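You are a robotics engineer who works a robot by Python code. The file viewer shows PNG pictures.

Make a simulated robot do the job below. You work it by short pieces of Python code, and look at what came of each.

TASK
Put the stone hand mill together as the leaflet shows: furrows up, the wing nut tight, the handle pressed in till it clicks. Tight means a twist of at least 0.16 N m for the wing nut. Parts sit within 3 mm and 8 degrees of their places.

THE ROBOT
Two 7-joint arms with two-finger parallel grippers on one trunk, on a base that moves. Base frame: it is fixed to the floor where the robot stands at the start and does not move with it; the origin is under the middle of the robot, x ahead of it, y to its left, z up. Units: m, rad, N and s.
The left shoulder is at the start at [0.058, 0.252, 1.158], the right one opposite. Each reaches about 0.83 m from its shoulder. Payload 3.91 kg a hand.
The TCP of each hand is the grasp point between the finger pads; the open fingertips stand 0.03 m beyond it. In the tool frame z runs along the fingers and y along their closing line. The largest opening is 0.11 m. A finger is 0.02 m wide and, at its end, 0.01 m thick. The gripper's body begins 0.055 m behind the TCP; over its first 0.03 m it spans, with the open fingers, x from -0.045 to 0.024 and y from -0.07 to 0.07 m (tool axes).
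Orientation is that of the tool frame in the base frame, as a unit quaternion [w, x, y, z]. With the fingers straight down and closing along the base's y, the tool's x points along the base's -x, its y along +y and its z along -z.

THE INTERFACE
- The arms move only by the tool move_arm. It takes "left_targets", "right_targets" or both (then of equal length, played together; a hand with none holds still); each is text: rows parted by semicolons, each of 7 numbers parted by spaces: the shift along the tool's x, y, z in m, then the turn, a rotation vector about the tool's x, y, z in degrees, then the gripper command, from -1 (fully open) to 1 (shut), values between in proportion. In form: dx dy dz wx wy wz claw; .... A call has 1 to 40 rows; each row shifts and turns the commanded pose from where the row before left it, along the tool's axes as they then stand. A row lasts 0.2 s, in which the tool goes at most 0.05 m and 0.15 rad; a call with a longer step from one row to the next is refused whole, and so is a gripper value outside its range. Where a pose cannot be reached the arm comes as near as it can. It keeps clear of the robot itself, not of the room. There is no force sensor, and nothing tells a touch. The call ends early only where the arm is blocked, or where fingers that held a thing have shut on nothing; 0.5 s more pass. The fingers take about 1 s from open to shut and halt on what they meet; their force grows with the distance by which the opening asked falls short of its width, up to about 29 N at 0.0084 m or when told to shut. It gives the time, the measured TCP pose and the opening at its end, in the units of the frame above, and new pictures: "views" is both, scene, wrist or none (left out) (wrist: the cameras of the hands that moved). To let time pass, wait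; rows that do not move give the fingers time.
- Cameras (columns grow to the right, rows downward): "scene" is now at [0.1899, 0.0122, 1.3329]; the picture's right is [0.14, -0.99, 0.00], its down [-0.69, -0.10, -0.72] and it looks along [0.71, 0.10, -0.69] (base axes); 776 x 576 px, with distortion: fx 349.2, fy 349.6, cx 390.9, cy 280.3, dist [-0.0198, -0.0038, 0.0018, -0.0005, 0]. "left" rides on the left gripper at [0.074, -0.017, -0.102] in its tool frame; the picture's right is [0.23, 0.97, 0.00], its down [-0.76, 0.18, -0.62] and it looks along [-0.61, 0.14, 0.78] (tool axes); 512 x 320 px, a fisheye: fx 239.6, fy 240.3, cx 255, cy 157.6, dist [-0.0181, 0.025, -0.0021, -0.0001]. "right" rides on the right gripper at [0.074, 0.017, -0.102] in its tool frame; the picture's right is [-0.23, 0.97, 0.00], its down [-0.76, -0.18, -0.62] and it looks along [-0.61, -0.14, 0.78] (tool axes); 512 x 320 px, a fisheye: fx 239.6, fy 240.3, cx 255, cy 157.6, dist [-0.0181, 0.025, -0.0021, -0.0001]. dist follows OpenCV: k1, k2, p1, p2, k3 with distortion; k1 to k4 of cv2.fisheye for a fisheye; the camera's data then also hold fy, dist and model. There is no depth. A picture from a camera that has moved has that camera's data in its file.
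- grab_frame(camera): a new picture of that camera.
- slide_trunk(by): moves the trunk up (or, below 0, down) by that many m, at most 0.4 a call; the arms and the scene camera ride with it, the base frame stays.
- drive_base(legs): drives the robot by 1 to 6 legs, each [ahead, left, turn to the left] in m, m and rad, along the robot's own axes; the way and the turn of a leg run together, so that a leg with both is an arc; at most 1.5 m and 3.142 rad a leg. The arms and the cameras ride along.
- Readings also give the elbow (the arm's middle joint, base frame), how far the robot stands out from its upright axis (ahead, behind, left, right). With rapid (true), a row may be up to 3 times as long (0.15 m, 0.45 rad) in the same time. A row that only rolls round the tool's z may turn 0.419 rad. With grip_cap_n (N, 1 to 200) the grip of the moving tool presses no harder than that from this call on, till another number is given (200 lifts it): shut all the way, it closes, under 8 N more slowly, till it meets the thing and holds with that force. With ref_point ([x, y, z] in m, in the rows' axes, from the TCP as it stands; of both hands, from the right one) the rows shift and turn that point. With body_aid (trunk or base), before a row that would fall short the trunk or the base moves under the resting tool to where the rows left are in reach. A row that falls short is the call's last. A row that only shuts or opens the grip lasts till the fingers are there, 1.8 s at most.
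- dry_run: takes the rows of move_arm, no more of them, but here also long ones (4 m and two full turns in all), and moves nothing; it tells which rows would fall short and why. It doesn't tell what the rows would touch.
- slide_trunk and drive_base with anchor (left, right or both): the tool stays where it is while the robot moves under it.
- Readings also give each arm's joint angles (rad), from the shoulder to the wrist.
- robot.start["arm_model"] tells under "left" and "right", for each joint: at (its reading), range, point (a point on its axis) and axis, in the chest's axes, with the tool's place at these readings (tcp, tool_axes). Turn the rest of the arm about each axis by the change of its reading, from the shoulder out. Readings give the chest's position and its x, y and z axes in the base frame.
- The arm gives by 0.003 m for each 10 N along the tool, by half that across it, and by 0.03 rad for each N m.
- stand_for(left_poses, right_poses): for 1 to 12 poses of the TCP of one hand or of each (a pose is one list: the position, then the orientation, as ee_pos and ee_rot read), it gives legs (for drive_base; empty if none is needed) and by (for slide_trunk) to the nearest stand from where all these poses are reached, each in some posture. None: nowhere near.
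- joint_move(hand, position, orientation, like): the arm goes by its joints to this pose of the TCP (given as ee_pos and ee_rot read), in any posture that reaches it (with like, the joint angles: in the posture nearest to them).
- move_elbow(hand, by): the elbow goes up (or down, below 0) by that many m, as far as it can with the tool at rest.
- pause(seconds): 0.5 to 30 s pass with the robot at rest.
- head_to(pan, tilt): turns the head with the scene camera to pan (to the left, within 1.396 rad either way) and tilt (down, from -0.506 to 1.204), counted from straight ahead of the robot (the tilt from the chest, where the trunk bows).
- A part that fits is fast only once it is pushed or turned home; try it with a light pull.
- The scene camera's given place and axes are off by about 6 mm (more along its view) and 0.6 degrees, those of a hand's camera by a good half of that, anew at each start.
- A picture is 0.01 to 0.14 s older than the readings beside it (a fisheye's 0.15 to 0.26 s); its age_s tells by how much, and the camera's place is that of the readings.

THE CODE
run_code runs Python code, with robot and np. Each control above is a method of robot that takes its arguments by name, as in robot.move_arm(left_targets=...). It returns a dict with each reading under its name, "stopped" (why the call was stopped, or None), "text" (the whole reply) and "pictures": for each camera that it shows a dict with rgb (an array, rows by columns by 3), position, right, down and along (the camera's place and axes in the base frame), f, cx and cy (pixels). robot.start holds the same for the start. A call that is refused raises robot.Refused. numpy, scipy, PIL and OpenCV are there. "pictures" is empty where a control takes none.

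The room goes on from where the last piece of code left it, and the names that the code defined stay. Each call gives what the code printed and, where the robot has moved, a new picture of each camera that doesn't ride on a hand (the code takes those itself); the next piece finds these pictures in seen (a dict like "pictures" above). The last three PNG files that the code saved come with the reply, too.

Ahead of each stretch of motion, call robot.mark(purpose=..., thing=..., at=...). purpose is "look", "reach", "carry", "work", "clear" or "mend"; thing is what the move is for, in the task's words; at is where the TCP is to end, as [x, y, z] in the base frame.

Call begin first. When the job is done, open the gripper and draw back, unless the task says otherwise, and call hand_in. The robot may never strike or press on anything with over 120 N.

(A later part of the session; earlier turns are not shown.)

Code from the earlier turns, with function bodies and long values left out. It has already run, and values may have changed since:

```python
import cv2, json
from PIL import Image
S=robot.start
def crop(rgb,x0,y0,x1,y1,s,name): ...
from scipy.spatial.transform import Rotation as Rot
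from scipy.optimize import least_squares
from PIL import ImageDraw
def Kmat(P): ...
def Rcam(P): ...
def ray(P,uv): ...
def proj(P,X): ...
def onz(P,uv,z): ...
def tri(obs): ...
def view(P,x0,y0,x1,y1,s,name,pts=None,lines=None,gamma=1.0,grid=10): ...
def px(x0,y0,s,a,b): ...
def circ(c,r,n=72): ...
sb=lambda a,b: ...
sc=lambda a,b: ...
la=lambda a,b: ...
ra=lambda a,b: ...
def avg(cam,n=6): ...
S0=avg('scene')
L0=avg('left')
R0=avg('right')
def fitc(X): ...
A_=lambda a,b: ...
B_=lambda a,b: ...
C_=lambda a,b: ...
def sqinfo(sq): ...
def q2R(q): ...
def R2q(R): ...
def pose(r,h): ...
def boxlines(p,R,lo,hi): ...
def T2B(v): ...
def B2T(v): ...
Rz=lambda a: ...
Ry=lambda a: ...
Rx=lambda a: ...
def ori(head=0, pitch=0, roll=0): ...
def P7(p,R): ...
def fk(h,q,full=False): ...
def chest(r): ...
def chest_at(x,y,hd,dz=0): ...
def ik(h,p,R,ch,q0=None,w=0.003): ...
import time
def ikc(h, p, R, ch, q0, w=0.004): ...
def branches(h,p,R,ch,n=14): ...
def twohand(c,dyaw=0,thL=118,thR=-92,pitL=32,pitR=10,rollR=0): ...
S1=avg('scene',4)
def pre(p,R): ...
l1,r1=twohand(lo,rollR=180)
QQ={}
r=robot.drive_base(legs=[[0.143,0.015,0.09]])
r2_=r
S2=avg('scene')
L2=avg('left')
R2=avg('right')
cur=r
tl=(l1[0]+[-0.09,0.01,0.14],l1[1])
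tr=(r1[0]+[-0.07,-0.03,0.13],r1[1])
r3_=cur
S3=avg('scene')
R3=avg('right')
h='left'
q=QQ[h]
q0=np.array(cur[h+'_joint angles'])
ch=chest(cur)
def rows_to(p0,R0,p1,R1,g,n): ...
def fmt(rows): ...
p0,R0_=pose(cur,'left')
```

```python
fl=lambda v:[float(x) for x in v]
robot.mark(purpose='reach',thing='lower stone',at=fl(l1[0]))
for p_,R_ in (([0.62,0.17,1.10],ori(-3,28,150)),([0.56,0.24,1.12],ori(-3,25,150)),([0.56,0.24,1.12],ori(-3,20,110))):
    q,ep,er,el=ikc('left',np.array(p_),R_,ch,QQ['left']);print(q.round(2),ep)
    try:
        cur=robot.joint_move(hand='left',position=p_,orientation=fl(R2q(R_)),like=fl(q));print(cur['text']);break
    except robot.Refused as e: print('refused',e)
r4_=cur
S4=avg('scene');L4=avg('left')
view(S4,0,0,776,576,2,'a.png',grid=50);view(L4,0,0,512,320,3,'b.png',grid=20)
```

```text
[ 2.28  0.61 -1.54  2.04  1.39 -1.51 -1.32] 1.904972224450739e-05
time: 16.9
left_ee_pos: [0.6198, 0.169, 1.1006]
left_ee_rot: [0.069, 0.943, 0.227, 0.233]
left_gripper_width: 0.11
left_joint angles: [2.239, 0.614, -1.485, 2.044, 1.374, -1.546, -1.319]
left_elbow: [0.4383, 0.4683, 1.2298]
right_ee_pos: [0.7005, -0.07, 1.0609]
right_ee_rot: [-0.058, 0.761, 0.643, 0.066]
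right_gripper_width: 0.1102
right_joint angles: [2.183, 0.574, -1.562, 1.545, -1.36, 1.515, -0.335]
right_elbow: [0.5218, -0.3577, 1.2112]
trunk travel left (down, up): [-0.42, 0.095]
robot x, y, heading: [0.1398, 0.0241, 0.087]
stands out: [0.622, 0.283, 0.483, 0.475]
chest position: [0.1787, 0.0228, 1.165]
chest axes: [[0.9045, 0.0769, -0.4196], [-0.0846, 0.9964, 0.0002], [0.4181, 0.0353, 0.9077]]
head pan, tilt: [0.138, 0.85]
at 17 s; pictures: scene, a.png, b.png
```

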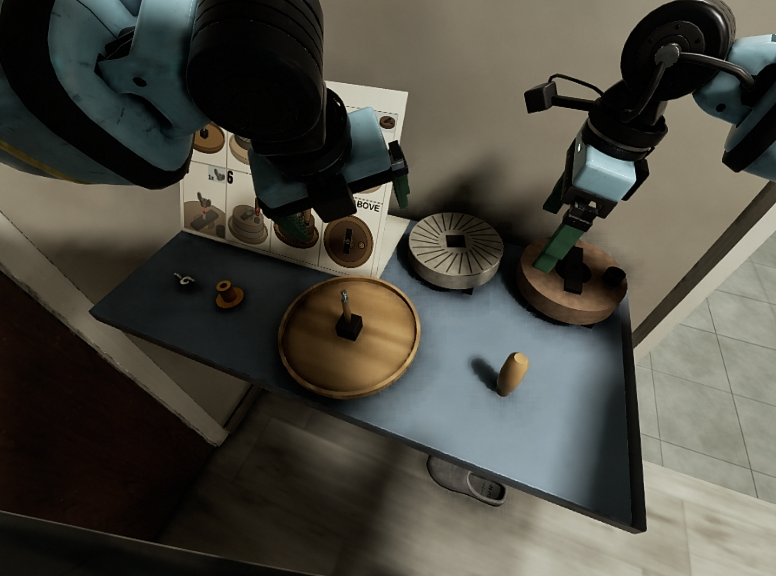

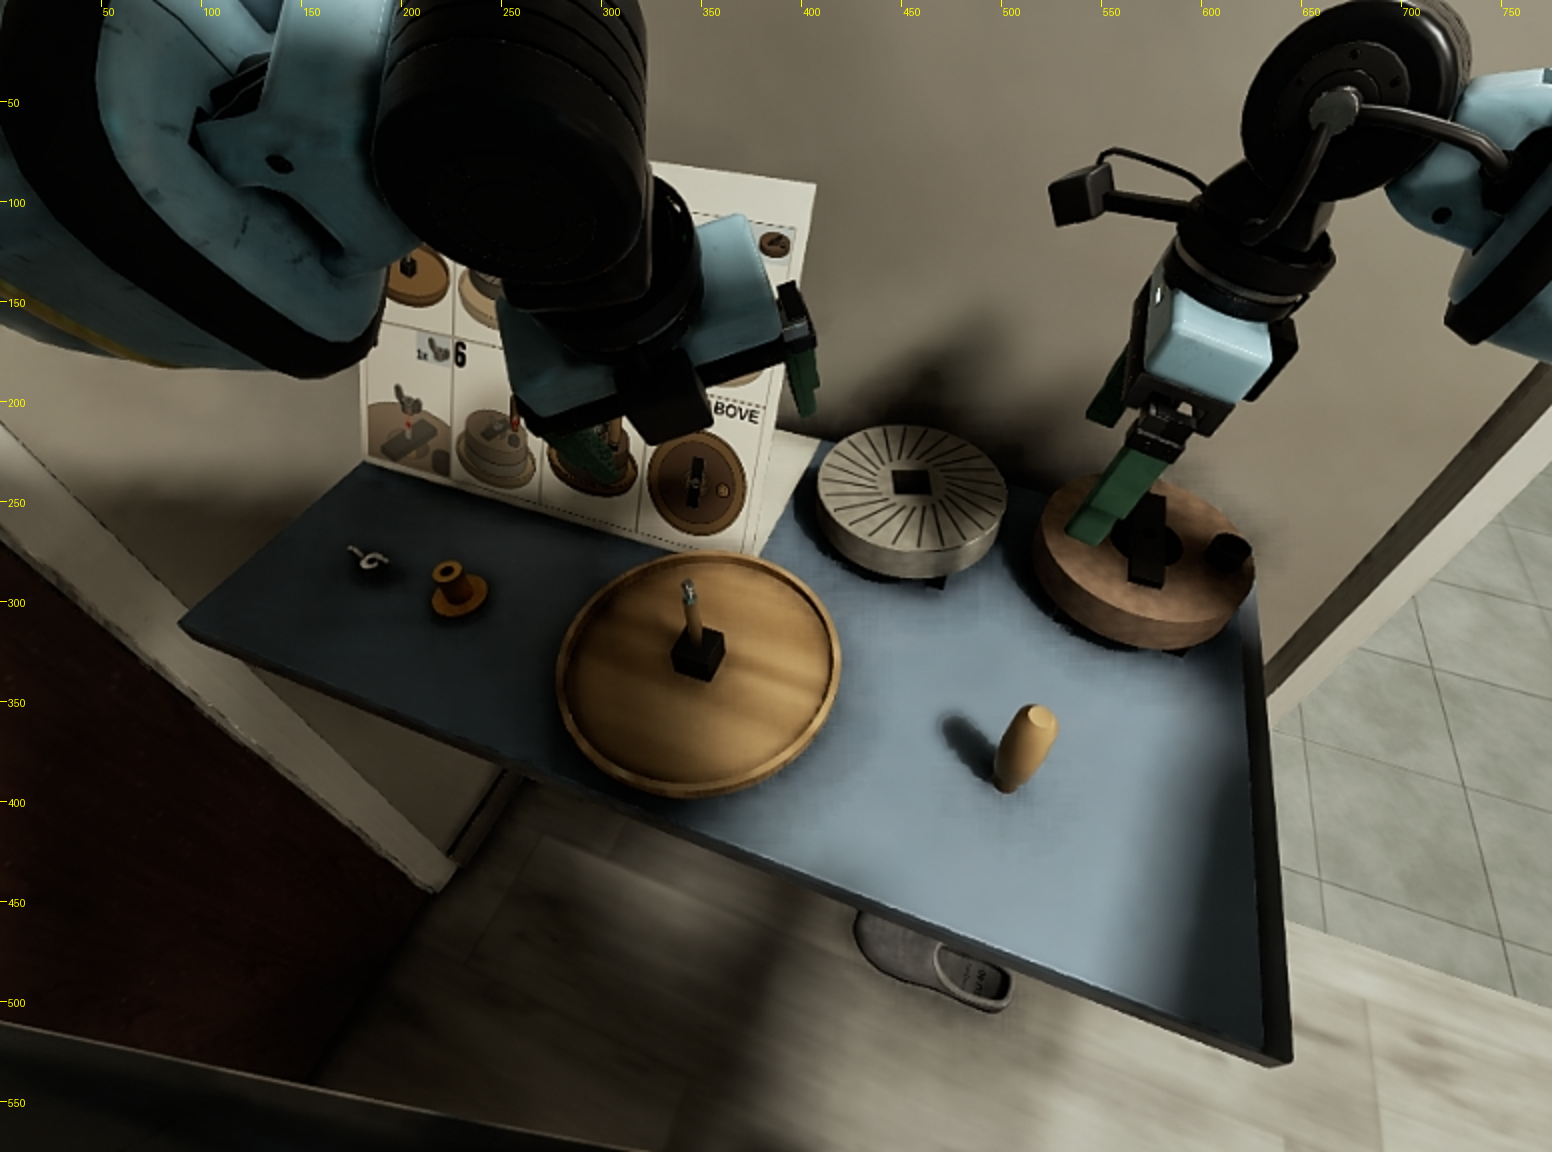

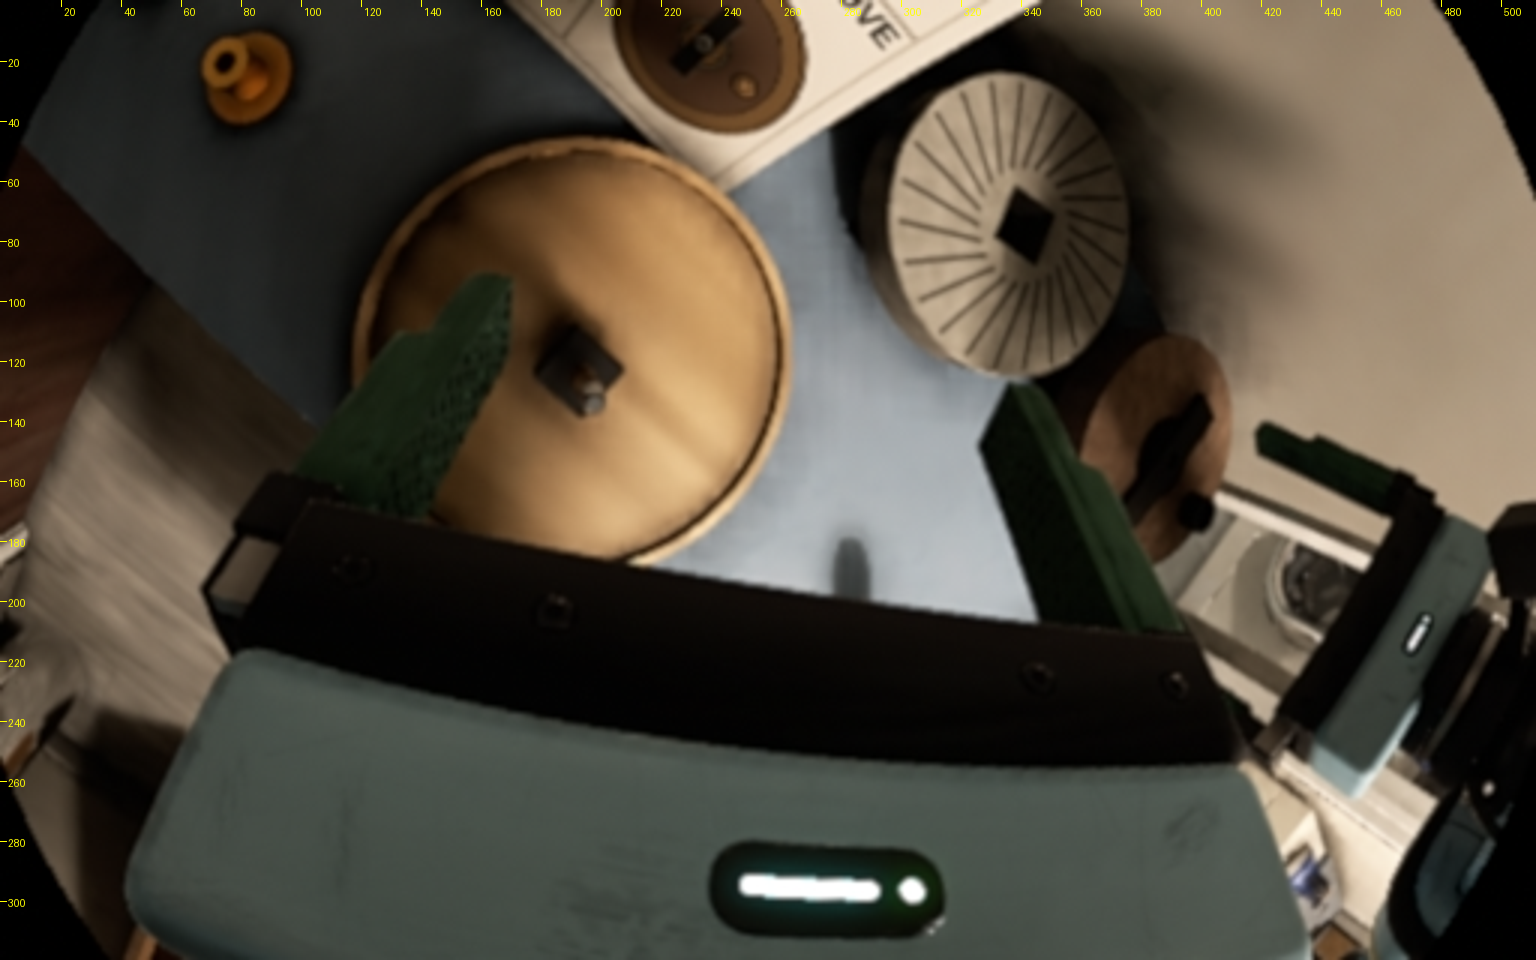

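```python
def tiles(items,name,half=14,s=10,cols=5,gamma=.6):
    W=2*half*s;rows=(len(items)+cols-1)//cols;im=Image.new('RGB',(W*cols,W*rows))
    for i,(P,uv,lab) in enumerate(items):
        rgb=(255*(P['rgb']/255.)**gamma).astype(np.uint8)
        M=np.array([[s,0,W/2-.5-uv[0]*s],[0,s,W/2-.5-uv[1]*s]]);t=Image.fromarray(cv2.warpAffine(rgb,M,(W,W),flags=cv2.INTER_CUBIC))
        d=ImageDraw.Draw(t);c=W/2;d.line([c-5,c,c+5,c],fill=(255,0,0));d.line([c,c-5,c,c+5],fill=(255,0,0));d.text((3,3),'%d %s'%(i,lab),fill=(255,255,0));d.rectangle([0,0,W,W],outline=(0,0,0))
        im.paste(t,(W*(i%cols),W*(i//cols)))
    im.save(name)
V={'S0':(S0,S),'S1':(S1,S),'L0':(L0,S),'R0':(R0,S),'S2':(S2,r2_),'L2':(L2,r2_),'R2':(R2,r2_),'S3':(S3,r3_),'R3':(R3,r3_),'S4':(S4,r4_),'L4':(L4,r4_)}
h2=lambda a,b:px(0,0,2,a,b);h3=lambda a,b:px(0,0,3,a,b);s1b=lambda a,b:px(345,255,6,a,b);s1c=lambda a,b:px(335,390,16,a,b);s3=lambda a,b:px(390,0,4,a,b)
PT={'htop':{'S0':sb(640,654),'L0':la(165,432),'R0':ra(360,663),'S2':h2(1040,716),'S4':h2(1039,716),'L2':h3(62,225),'R2':h3(1204,266),'R3':h3(402,410)},
'sptop':{'S0':sc(836,95),'R0':ra(932,677),'S1':s1b(877,1168),'S2':h2(688,585),'L2':h3(305,346),'R2':h3(1461,331),'L4':h3(594,405)},
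'btop':{'S0':sc(306,149),'L0':la(1094,642),'S1':s1c(773,490),'S2':h2(447,571),'S4':h2(446,571),'L2':h3(654,404),'L4':h3(225,62)},
'ntop':{'S0':sc(131,153),'L0':la(1268,657),'S1':s1c(292,303),'S2':h2(372,561),'L2':h3(774,432)},
'uhole':{'S0':sb(912,287),'S1':h2(1497,1000),'S2':h2(1149,534),'R2':h3(1011,525)},
'leafc':{'S1':s1b(891,938),'S2':h2(696,484),'L4':h3(704,43),'R0':ra(798,878),'R2':h3(1397,453)},
'leafh':{'S1':s1b(967,976),'S2':h2(724,491),'L4':h3(745,87),'R0':ra(757,883),'R2':h3(1382,451)},
'leafTR':{'S0':(371.5,102.5),'S1':s1b(1321,283),'S2':h2(816,186),'R2':h3(1409,749),'R0':(1176/2.5-.5,660/2.5-.5)},
'leafBL':{'S0':(177.5,232.5),'S1':s1b(66,690),'S2':h2(363,461),'L2':h3(836,567)}}
it=[(V[v][0],uv,k+' '+v) for k,d in PT.items() for v,uv in d.items()]
tiles(it[:25],'a.png');tiles(it[25:],'b.png')
```

```text
at 17 s; pictures: a.png, b.png
```

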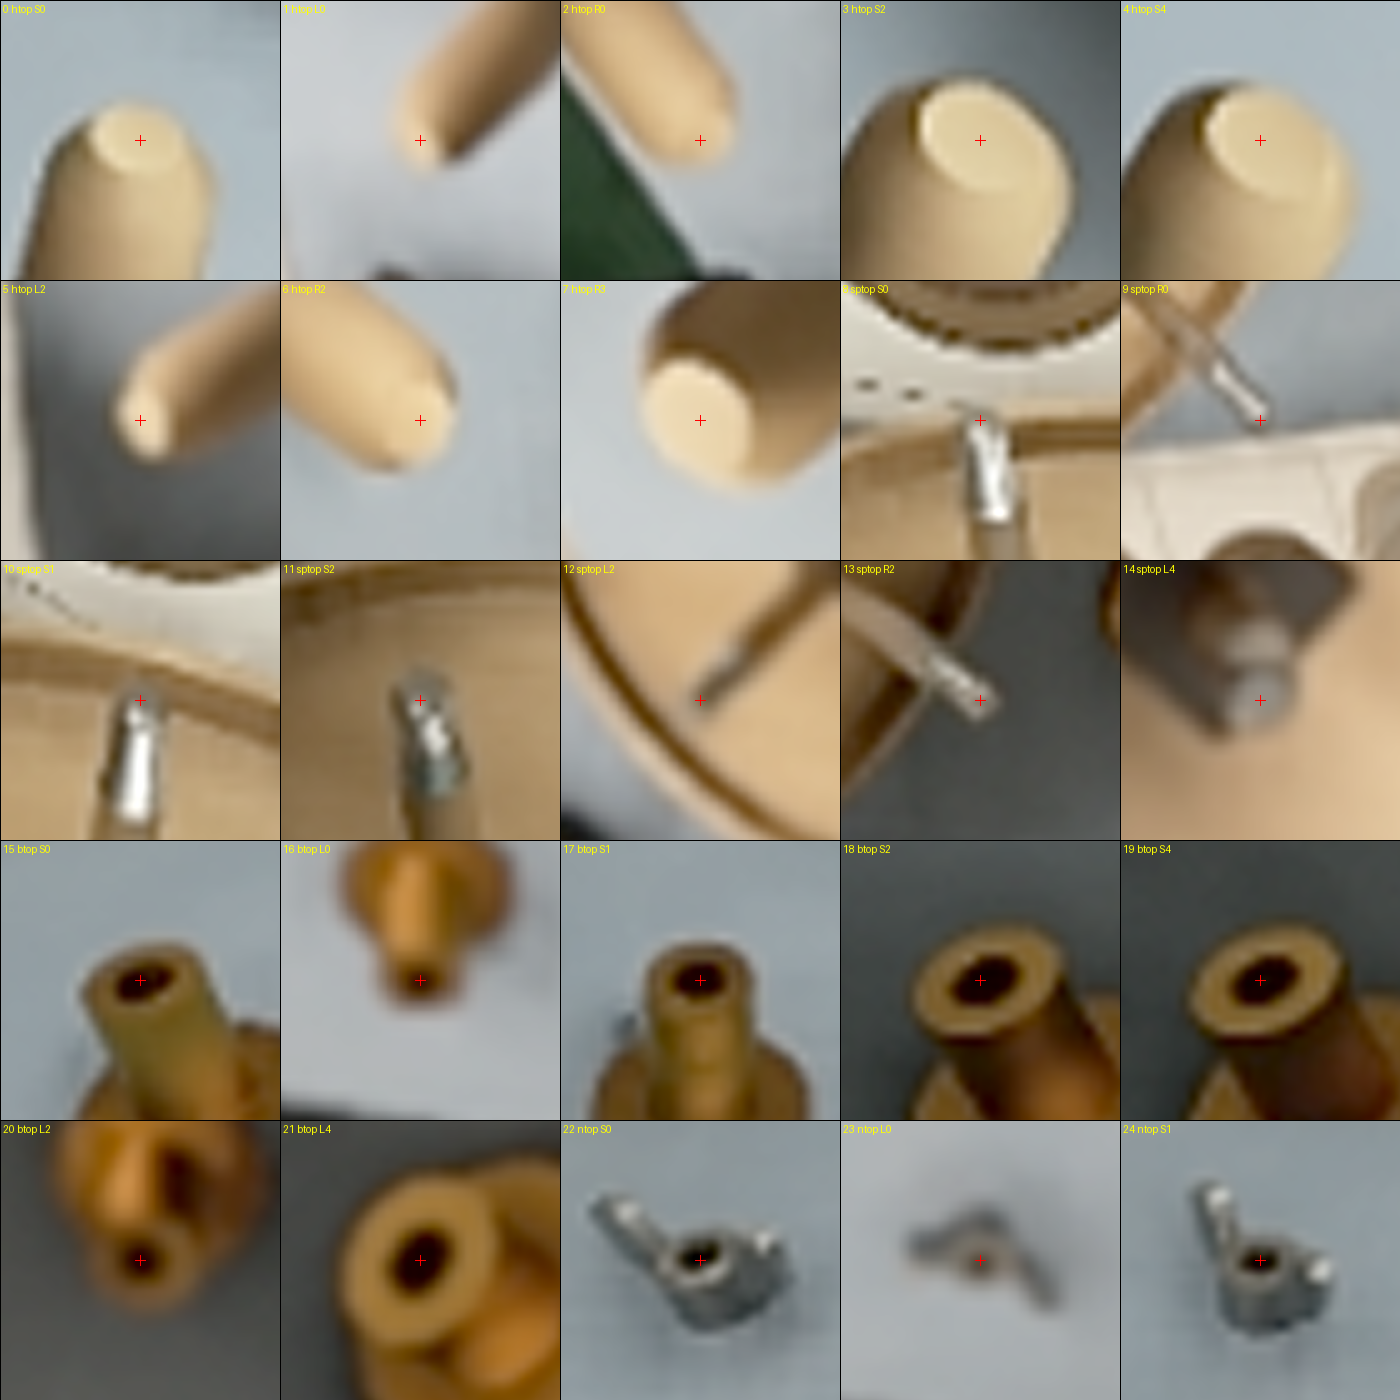

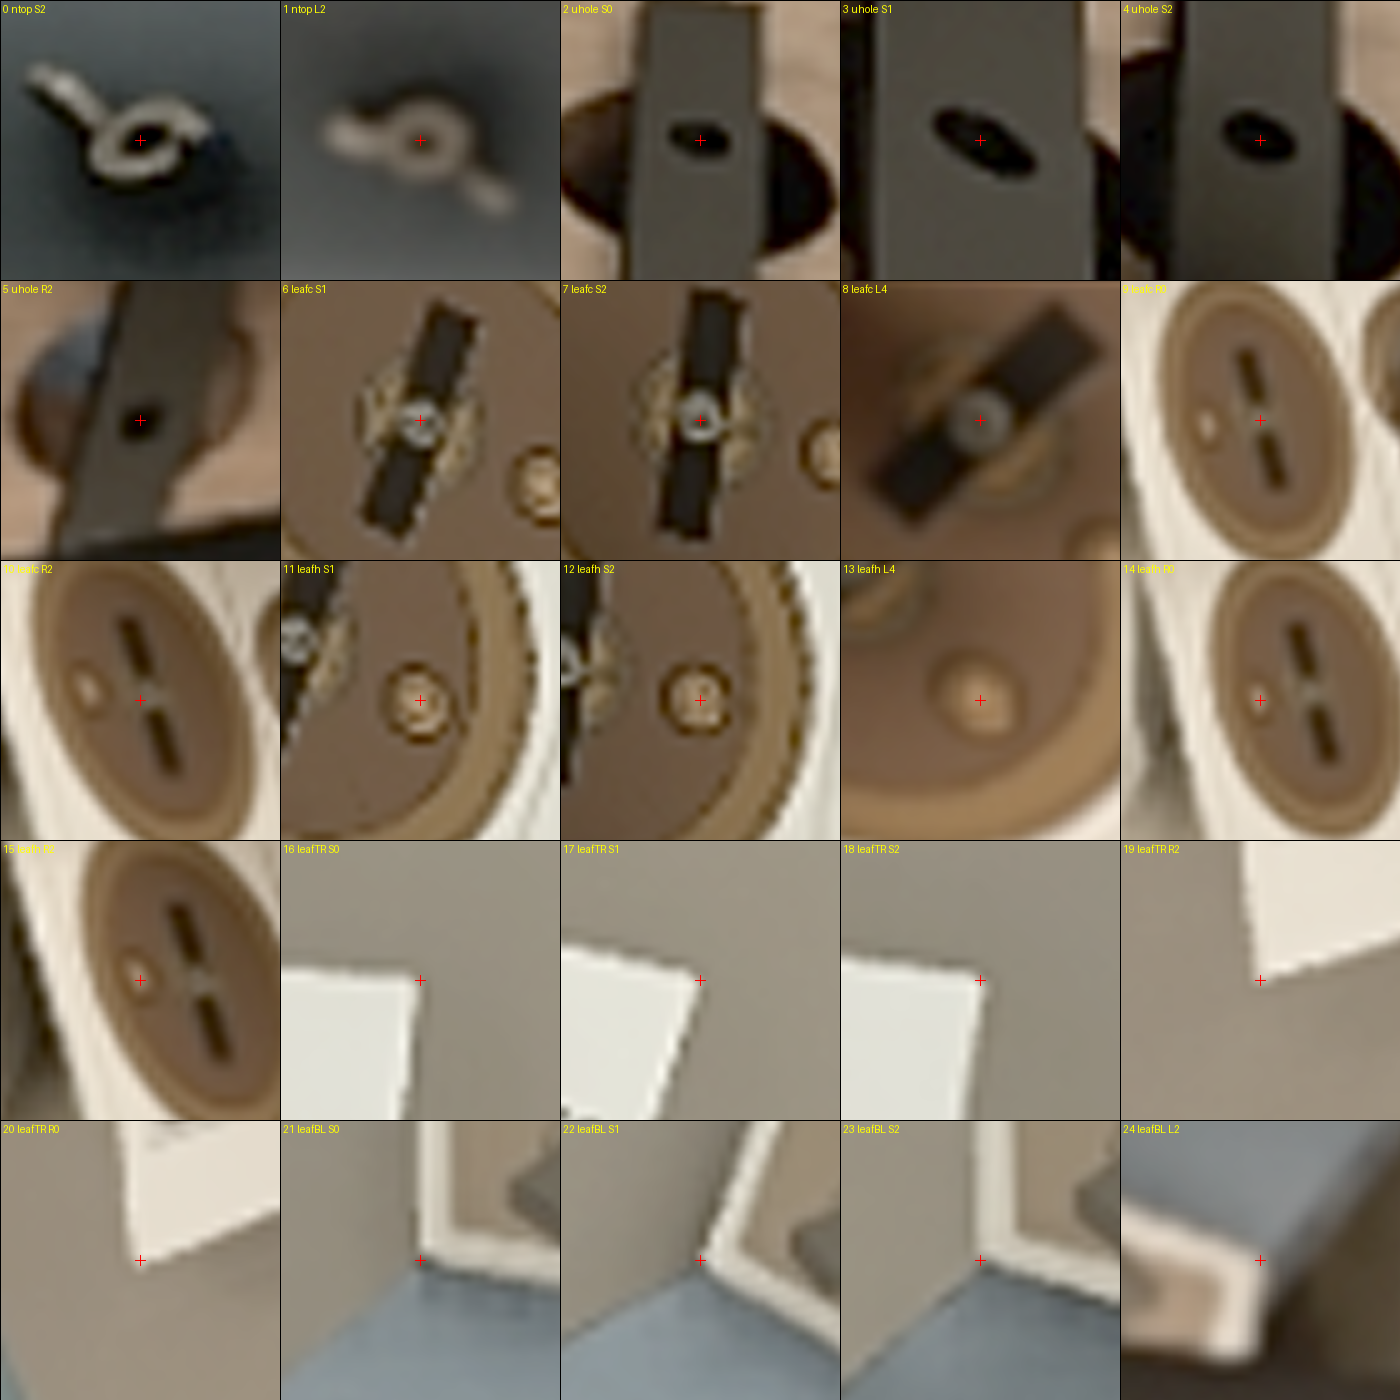

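```python
s1a=lambda a,b:px(30,90,4,a,b)
PT['sq0']={'S0':A_(515,312),'S2':h2(891,471),'S3':s3(222,941),'L4':h3(1017,185),'L2':h3(233,488)}
PT['sq1']={'S0':A_(698,304),'S2':h2(927,471),'S3':s3(296,941),'L4':h3(1055,217)}
PT['sq2']={'S0':A_(720,407),'S2':h2(931,495),'S3':s3(304,990),'L4':h3(1035,265),'L2':h3(204,459)}
PT['sq3']={'S0':A_(533,419),'S2':h2(893,495),'S3':s3(227,990),'L4':h3(995,232)}
# finger corners: view, hand, sign x, sign y, outer?, uv
FG=[('R2','right',1,1,0,h3(1014,290)),('R2','right',-1,1,0,h3(1018,368)),('R2','right',1,-1,0,h3(517,390)),('R2','right',-1,-1,0,h3(548,455)),
('L4','left',1,-1,0,h3(514,276)),('L4','left',-1,-1,0,h3(509,358)),('L4','left',1,1,0,h3(1009,381)),('L4','left',-1,1,0,h3(977,447)),
('S1','left',1,1,0,s1a(620,1160)),('S1','left',-1,-1,1,s1a(973,1302)),('S1','left',1,-1,1,s1a(903,1350)),
('S3','right',1,-1,1,s3(568,1070)),('S3','right',-1,-1,1,s3(629,1095)),('S3','right',1,1,0,s3(609,838)),('S3','right',-1,1,0,s3(663,859))]
it=[(V[v][0],uv,k+' '+v) for k,d in PT.items() if k[:2]=='sq' for v,uv in d.items() if v in('L4','S3','L2')]+[(V[f[0]][0],f[5],str(f[:5])) for f in FG]
tiles(it,'a.png',gamma=.5)
PAR={};PRI={}
def par(n,v,s=None):
    PAR[n]=np.array(v,float)
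    if s is not None: PRI[n]=(np.array(v,float),np.array(s,float))
CN={'S':'scene','L':'left','R':'right'}
par('cam_S',np.zeros(6),[.005,.005,.008,.008,.008,.008]);par('cam_L',np.zeros(6),[.003,.003,.005,.005,.005,.005]);par('cam_R',np.zeros(6),[.003,.003,.005,.005,.005,.005])
for c in 'SLR': par('int_'+c,np.zeros(3),[.003,.7,.7])
par('pre',np.zeros(3),[.003,.003,.004]);par('fing',[0.01,0.03,0.007],[.0007,.001,.002])
def addview(n,P,r):
    V[n]=(P,r);par('v_'+n,np.zeros(6),[.0005]*3+[.0015]*3)
for n in list(V): addview(n,*V[n])
PREV=('S0','S1','L0','R0')
def rv2R(v): return cv2.Rodrigues(np.array(v,float))[0]
def corr(P,c,p=None,e=np.zeros(6),pre=False):
    p=p or PAR
    if 'R0' not in P: P['R0']=Rcam(P)
    d=p['cam_'+c]+e;R=P['R0']@rv2R(d[3:]);o=P['position']+P['R0']@d[:3]
    if pre:
        Z=rv2R([0,0,p['pre'][2]]);R=Z@R;o=Z@o+[p['pre'][0],p['pre'][1],0]
    Q=dict(P);i=p['int_'+c];Q.update(position=o,right=R[:,0],down=R[:,1],along=R[:,2],f=P['f']*(1+i[0]),fy=P['fy']*(1+i[0]),cx=P['cx']+i[1],cy=P['cy']+i[2]);del Q['R0'];return Q
def CV(n,p=None):
    p=p or PAR; return corr(V[n][0],n[0],p,p['v_'+n],n in PREV)
OBS=[]  # (view, fn(p)->Nx3, uv Nx2, normals or None, sigma, tag)
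for k,d in PT.items():
    par(k,tri([(V[v][0],uv) for v,uv in d.items()])[0])
    for v,uv in d.items(): OBS.append((v,(lambda p,k=k:p[k][None]),np.array([uv]),None,.5,k))
def fingfn(v,h,sx,sy,o):
    r=V[v][1];t,R=pose(r,h);w=r[h+'_gripper_width']
    def fn(p):
        f=p['fing'];X=t+R@[sx*f[0],sy*(w/2+o*f[2]),f[1]]
        if v in PREV: X=rv2R([0,0,p['pre'][2]])@X+[p['pre'][0],p['pre'][1],0]
        return X[None]
    return fn
for v,h,sx,sy,o,uv in FG: OBS.append((v,fingfn(v,h,sx,sy,o),np.array([uv]),None,.8,'fing'))
def resid(p,obs):
    C={};out=[]
    for v,fn,uv,nr,s,tag in obs:
        if v not in C: C[v]=CV(v,p)
        e=proj(C[v],fn(p))-uv
        out.append((e.ravel() if nr is None else (e*nr).sum(1))/s)
    return out
def solve(obs,names=None,verbose=True,nfev=25):
    names=names or list(PAR)
    def un(x):
        p=dict(PAR);i=0
        for n in names: k=len(PAR[n]);p[n]=x[i:i+k];i+=k
        return p
    def f(x):
        p=un(x);r=np.concatenate(resid(p,obs));r=np.sign(r)*np.sqrt(4*np.log1p(r*r/4))
        return np.concatenate([r]+[(p[n]-PRI[n][0])/PRI[n][1] for n in names if n in PRI])
    s=least_squares(f,np.concatenate([PAR[n] for n in names]),x_scale='jac',max_nfev=nfev)
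    PAR.update(un(s.x));sd=np.sqrt(np.diag(np.linalg.pinv(s.jac.T@s.jac)));sd=un(sd)
    if verbose:
        print('cost',s.cost,len(s.fun))
        for n in names:
            if n[:2]!='v_': print(n,PAR[n],'+-',sd[n])
solve(OBS)
for o,r in zip(OBS,resid(PAR,OBS)):
    if np.abs(r).max()>1.5: print(o[0],o[5],r*o[4])
```

```text
cost 37.16770316707995 265
cam_S [-0.007  -0.008   0.0014 -0.0016  0.0052  0.0035] +- [0.0013 0.0013 0.0015 0.0027 0.0026 0.0016]
cam_L [-0.0002  0.0011 -0.0033 -0.0038  0.0029 -0.0043] +- [0.0008 0.0009 0.0012 0.0031 0.0029 0.002 ]
cam_R [-0.0009 -0.0012 -0.0034 -0.0007  0.0003 -0.0065] +- [0.0008 0.0009 0.0012 0.0034 0.0031 0.0021]
int_S [ 0.0003 -0.5757 -0.0712] +- [0.0026 0.5979 0.6335]
int_L [-0.0016 -0.1235 -0.3397] +- [0.0024 0.6133 0.6078]
int_R [ 0.0006 -0.1334  0.0337] +- [0.0025 0.6181 0.6057]
pre [-0.0002  0.0003 -0.0004] +- [0.0009 0.0013 0.0018]
fing [0.0096 0.0289 0.0101] +- [0.0002 0.0008 0.0009]
htop [ 0.5583 -0.0501  0.9616] +- [0.0007 0.0006 0.0011]
sptop [0.5954 0.1759 0.9802] +- [0.0006 0.0005 0.0013]
btop [0.6231 0.3935 0.9066] +- [0.0009 0.0009 0.0017]
ntop [0.6354 0.4817 0.8836] +- [0.0019 0.0016 0.0026]
uhole [ 0.7553 -0.1459  0.9366] +- [0.0019 0.0009 0.0019]
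leafc [0.7374 0.2184 0.9333] +- [0.0011 0.0007 0.0018]
leafh [0.7325 0.1932 0.9345] +- [0.0011 0.0006 0.0017]
leafTR [0.8423 0.143  1.138 ] +- [0.0025 0.0009 0.0015]
leafBL [0.7611 0.5817 0.8727] +- [0.0035 0.0031 0.0037]
sq0 [0.7925 0.0607 0.9304] +- [0.0016 0.0007 0.0019]
sq1 [0.7989 0.0303 0.9302] +- [0.0016 0.0008 0.0019]
sq2 [0.7707 0.0246 0.9291] +- [0.0014 0.0007 0.0018]
sq3 [0.7659 0.0554 0.9275] +- [0.0014 0.0007 0.0018]
L2 htop [ 1.0628 -0.105 ]
R2 htop [-0.1527  0.9731]
L2 sq0 [1.9169 0.2122]
at 17 s; pictures: a.png
```

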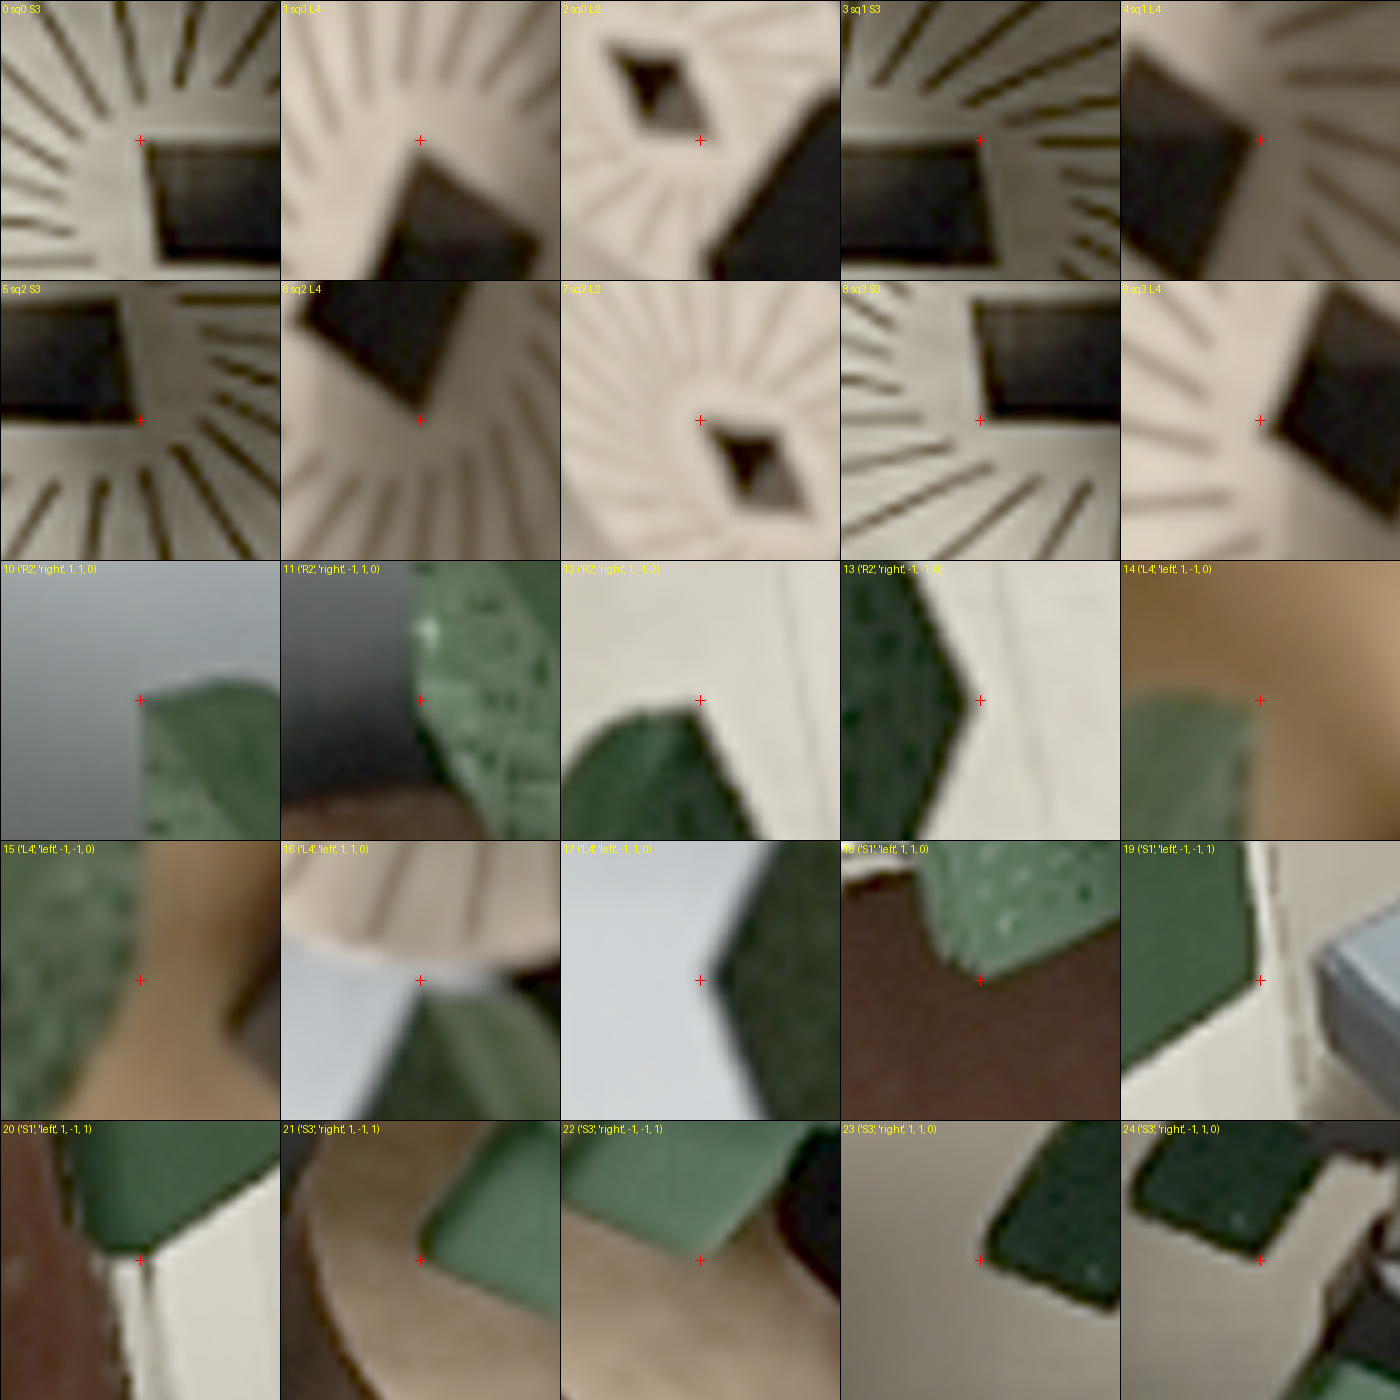

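```python
from scipy.ndimage import map_coordinates
from matplotlib.path import Path as MPath
```

```text
Traceback (most recent call last):
  File "code22", line 3, in <module>
    from matplotlib.path import Path as MPath
ModuleNotFoundError: No module named 'matplotlib'
at 17 s; pictures: none, as the robot has not moved
```

```python
from scipy.ndimage import map_coordinates
OBS=[o for o in OBS if o[5][:2]!='sq']
for k in('sq0','sq1','sq2','sq3'): PAR.pop(k,None)
par('lo',[0.782,0.0428,0.929,0.079,0.036,0.030,np.radians(11)])   # x y ztop r thick hole ang
par('up',[0.7553,-0.1459,0.93,0.079,0.036,0.006,0.024,0.10,np.radians(-7.5)])
par('tr',[0.5954,0.1759,0.896,0.103])
par('bl',[0.027,np.radians(-7),0.912,0.886])
par('tb',[0.874,np.radians(-7.7),0.452,0.86,-0.14,0.66])
par('bu',[0.6231,0.3935,0.9066,0.0095,0.878,0.021])
def cpts(c,r,t): return np.c_[c[0]+r*np.cos(t),c[1]+r*np.sin(t),c[2]+0*t]
def rect(c,a,b,ang,t):
    k=np.floor(t).astype(int)%4;f=(t-np.floor(t))[:,None];Q=np.array([[a,b],[-a,b],[-a,-b],[a,-b]])/2
    q=Q[k]*(1-f)+Q[(k+1)%4]*f;ca,sa=np.cos(ang),np.sin(ang)
    return np.c_[c[0]+ca*q[:,0]-sa*q[:,1],c[1]+sa*q[:,0]+ca*q[:,1],c[2]+0*t]
def tline(p,ax,val,t):
    X=np.zeros((len(t),3));X[:,ax]=val;X[:,1-ax]=t;X[:,2]=p['tb'][0];return X@rv2R([0,0,p['tb'][1]]).T
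TC=np.linspace(0,2*np.pi,36,endpoint=False);TS=np.concatenate([k+np.array([.25,.5,.75]) for k in range(4)])
CUR={'lo_top':lambda p,t:cpts(p['lo'][:3],p['lo'][3],t),
'lo_bot':lambda p,t:cpts(p['lo'][:3]-[0,0,p['lo'][4]],p['lo'][3],t),
'lo_sq':lambda p,t:rect(p['lo'][:3],p['lo'][5],p['lo'][5],p['lo'][6],t),
'up_top':lambda p,t:cpts(p['up'][:3],p['up'][3],t),
'up_bot':lambda p,t:cpts(p['up'][:3]-[0,0,p['up'][4]],p['up'][3],t),
'up_bar':lambda p,t:rect(p['up'][:3]+[0,0,p['up'][5]],p['up'][7],p['up'][6],p['up'][8],t),
'up_barb':lambda p,t:rect(p['up'][:3],p['up'][7],p['up'][6],p['up'][8],t),
'tr_top':lambda p,t:cpts(p['tr'][:3],p['tr'][3],t),
'bl_top':lambda p,t:rect([*p['tr'][:2],p['bl'][2]],p['bl'][0],p['bl'][0],p['bl'][1],t),
'bl_bot':lambda p,t:rect([*p['tr'][:2],p['bl'][3]],p['bl'][0],p['bl'][0],p['bl'][1],t),
'bu_top':lambda p,t:cpts(p['bu'][:3],p['bu'][3],t),
'bu_fl':lambda p,t:cpts([*p['bu'][:2],p['bu'][4]],p['bu'][5],t),
'tb_f':lambda p,t:tline(p,0,p['tb'][2],t),'tb_b':lambda p,t:tline(p,0,p['tb'][3],t),'tb_r':lambda p,t:tline(p,1,p['tb'][4],t)}
def handboxes(r,h):
    w=r[h+'_gripper_width']/2
    return [((-.01,w,-.055),(.01,w+.015,.03)),((-.01,-w-.015,-.055),(.01,-w,.03)),((-.025,-.07,-.09),(.025,.07,-.05)),((-.045,-.045,-.24),(.036,.045,-.055))]
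def occluded(C,r,X,m=.002,cyl=()):
    occ=np.zeros(len(X),bool);o=C['position']
    for h in('left','right'):
        t,R=pose(r,h);a=(o-t)@R;d=(X-o)@R
        for lo_,hi_ in handboxes(r,h):
            t1=(np.array(lo_)-m-a)/d;t2=(np.array(hi_)+m-a)/d
            tn=np.minimum(t1,t2).max(1);tf=np.maximum(t1,t2).min(1);occ|=(tn<tf)&(tf>0)&(tn<1)
    return occ
def findedges(v,fn,t,rng=2.5,side=None,cen=None,thr=3.0,occ=True):
    C=CV(v);X=fn(PAR,t);uv=proj(C,X);tg=proj(C,fn(PAR,t+1e-4))-uv;tg/=np.linalg.norm(tg,axis=1)[:,None];n=np.c_[-tg[:,1],tg[:,0]]
    H,W=C['rgb'].shape[:2];ok=(uv[:,0]>4)&(uv[:,0]<W-5)&(uv[:,1]>4)&(uv[:,1]<H-5)&(((X-C['position'])@C['along'])>0)
    if v[0]!='S': ok&=np.hypot(uv[:,0]-255,uv[:,1]-158)<262
    if occ: ok&=~occluded(C,V[v][1],X)
    if side is not None:
        T3=fn(PAR,t+1e-4)-X;N3=np.c_[T3[:,1],-T3[:,0],0*t];N3/=np.linalg.norm(N3,axis=1)[:,None];D=C['position']-X;D/=np.linalg.norm(D,axis=1)[:,None]
        ok&=side*(N3*D).sum(1)>0.06
    s=np.arange(-rng,rng+.01,.1);img=(C['rgb']/255.)**1.0*255
    def samp(off):
        q=uv[:,None,:]+n[:,None,:]*(s[None,:,None]+off)
        return np.mean([np.stack([map_coordinates(img[...,c],[q[...,1]+k*tg[:,1,None],q[...,0]+k*tg[:,0,None]],order=1,mode='nearest') for c in range(3)],-1) for k in(-1,0,1)],axis=0)
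    g=np.linalg.norm(samp(.7)-samp(-.7),axis=2)/np.sqrt(3);i=g.argmax(1);gm=g.max(1)
    ok&=(i>1)&(i<len(s)-2)&(gm>thr)
    w=np.clip(g-.7*gm[:,None],0,None)*(np.abs(s[None]-s[i][:,None])<1.3);so=(w*s).sum(1)/(w.sum(1)+1e-9)
    return t[ok],(uv+n*so[:,None])[ok],n[ok]
def edgeobs(v,name,t,sig=.7,**kw):
    fn=CUR[name];t,uv,n=findedges(v,fn,t,**kw)
    return [(v,(lambda p,fn=fn,t=t:fn(p,t)),uv,n,sig,name)] if len(t) else []
def alledges(vs,rng):
    E=[]
    for v in vs:
        for name,t,side in[('lo_top',TC,None),('lo_bot',TC,1),('lo_sq',TS,None),('up_top',TC,None),('up_bot',TC,1),('up_bar',np.array([.08,.15,.85,.92,1.3,1.7,2.08,2.15,2.85,2.92,3.3,3.7]),-1),('up_barb',np.array([.08,.15,.85,.92,1.3,1.7,2.08,2.15,2.85,2.92,3.3,3.7]),1),('tr_top',TC,-1),('bl_top',TS,-1),('bl_bot',TS,1),('bu_top',TC[::3],-1),('bu_fl',TC[::3],-1),('tb_f',np.linspace(-.1,.62,14),None),('tb_b',np.linspace(-.13,.07,8),None),('tb_r',np.linspace(.47,.68,6),None)]:
            E+=edgeobs(v,name,t,side=side,rng=rng,sig=1.5 if name[:2]=='tb' else .7)
    return E
PRI['tb']=(PAR['tb'].copy(),np.array([.01,.02,.02,.02,.02,.01]))
t0=time.time()
for rng in(3,1.8):
    EO=alledges(list(V),rng);solve(OBS+EO,verbose=rng<2,nfev=10)
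print(time.time()-t0)
def curves(names): return [CUR[n](PAR,np.linspace(0,3.999,81) if n in('lo_sq','up_bar','up_barb','bl_top','bl_bot') or 'sq' in n else np.linspace(-.14,.66,30) if n in('tb_f','tb_b') else np.linspace(.45,.86,20) if n=='tb_r' else np.linspace(0,2*np.pi,73)) for n in names]
view(CV('S2'),200,190,640,410,3.5,'a.png',lines=curves(CUR),gamma=.7,grid=20);view(CV('L4'),50,0,430,200,4,'b.png',lines=curves(CUR),gamma=.7,grid=20);view(CV('R2'),270,0,512,210,5,'c.png',lines=curves(CUR),gamma=.7,grid=20)
```

```text
cost 210.03540199875155 1492
cam_S [-0.0049 -0.0079  0.0009  0.0007 -0.0005  0.0041] +- [0.0009 0.0009 0.0013 0.0019 0.0017 0.0012]
cam_L [-0.0009  0.0013 -0.0027 -0.0053  0.0057 -0.0063] +- [0.0006 0.0008 0.0011 0.0027 0.0026 0.0016]
cam_R [-0.0013 -0.0011 -0.0034 -0.0017  0.0014 -0.006 ] +- [0.0007 0.0008 0.001  0.0028 0.0029 0.0015]
int_S [ 0.0002 -0.7707 -0.373 ] +- [0.0022 0.5047 0.5753]
int_L [-0.0037 -0.2316  0.0667] +- [0.0018 0.5924 0.5528]
int_R [ 0.0006 -0.1124 -0.0011] +- [0.0022 0.5994 0.55  ]
pre [-0.0002 -0.0005  0.0004] +- [0.0006 0.001  0.0013]
fing [0.0096 0.0287 0.0101] +- [0.0002 0.0007 0.0008]
htop [ 0.5584 -0.0499  0.9622] +- [0.0006 0.0005 0.001 ]
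sptop [0.5953 0.1762 0.9809] +- [0.0005 0.0005 0.0011]
btop [0.6213 0.3937 0.9093] +- [0.0008 0.0008 0.0014]
ntop [0.6333 0.4818 0.8863] +- [0.0016 0.0015 0.0021]
uhole [ 0.7577 -0.1448  0.9354] +- [0.0018 0.0007 0.0017]
leafc [0.7367 0.2188 0.9347] +- [0.001  0.0007 0.0015]
leafh [0.732  0.1937 0.9358] +- [0.0009 0.0006 0.0014]
leafTR [0.8432 0.144  1.1385] +- [0.0022 0.0008 0.0013]
leafBL [0.7574 0.5812 0.8769] +- [0.003  0.0027 0.003 ]
lo [0.782  0.0433 0.9293 0.0793 0.0315 0.0314 0.2073] +- [0.0006 0.0004 0.001  0.0002 0.0003 0.0003 0.0266]
up [ 0.7557 -0.144   0.9291  0.0797  0.0336  0.0074  0.0241  0.0991 -0.1444] +- [0.0006 0.0005 0.001  0.0002 0.0003 0.0005 0.0004 0.0009 0.0049]
tr [0.5963 0.1775 0.8956 0.1008] +- [0.0005 0.0004 0.0011 0.0003]
bl [ 0.0287 -0.1271  0.9132  0.8885] +- [0.0007 0.0244 0.0013 0.0012]
tb [ 0.8767 -0.1301  0.4538  0.8599 -0.1384  0.66  ] +- [0.0013 0.0018 0.0006 0.0013 0.0013 0.01  ]
bu [0.622  0.3943 0.9093 0.0059 0.8791 0.0213] +- [0.0008 0.0008 0.0016 0.0007 0.0016 0.0005]
32.31356191635132
at 17 s; pictures: a.png, b.png, c.png
```

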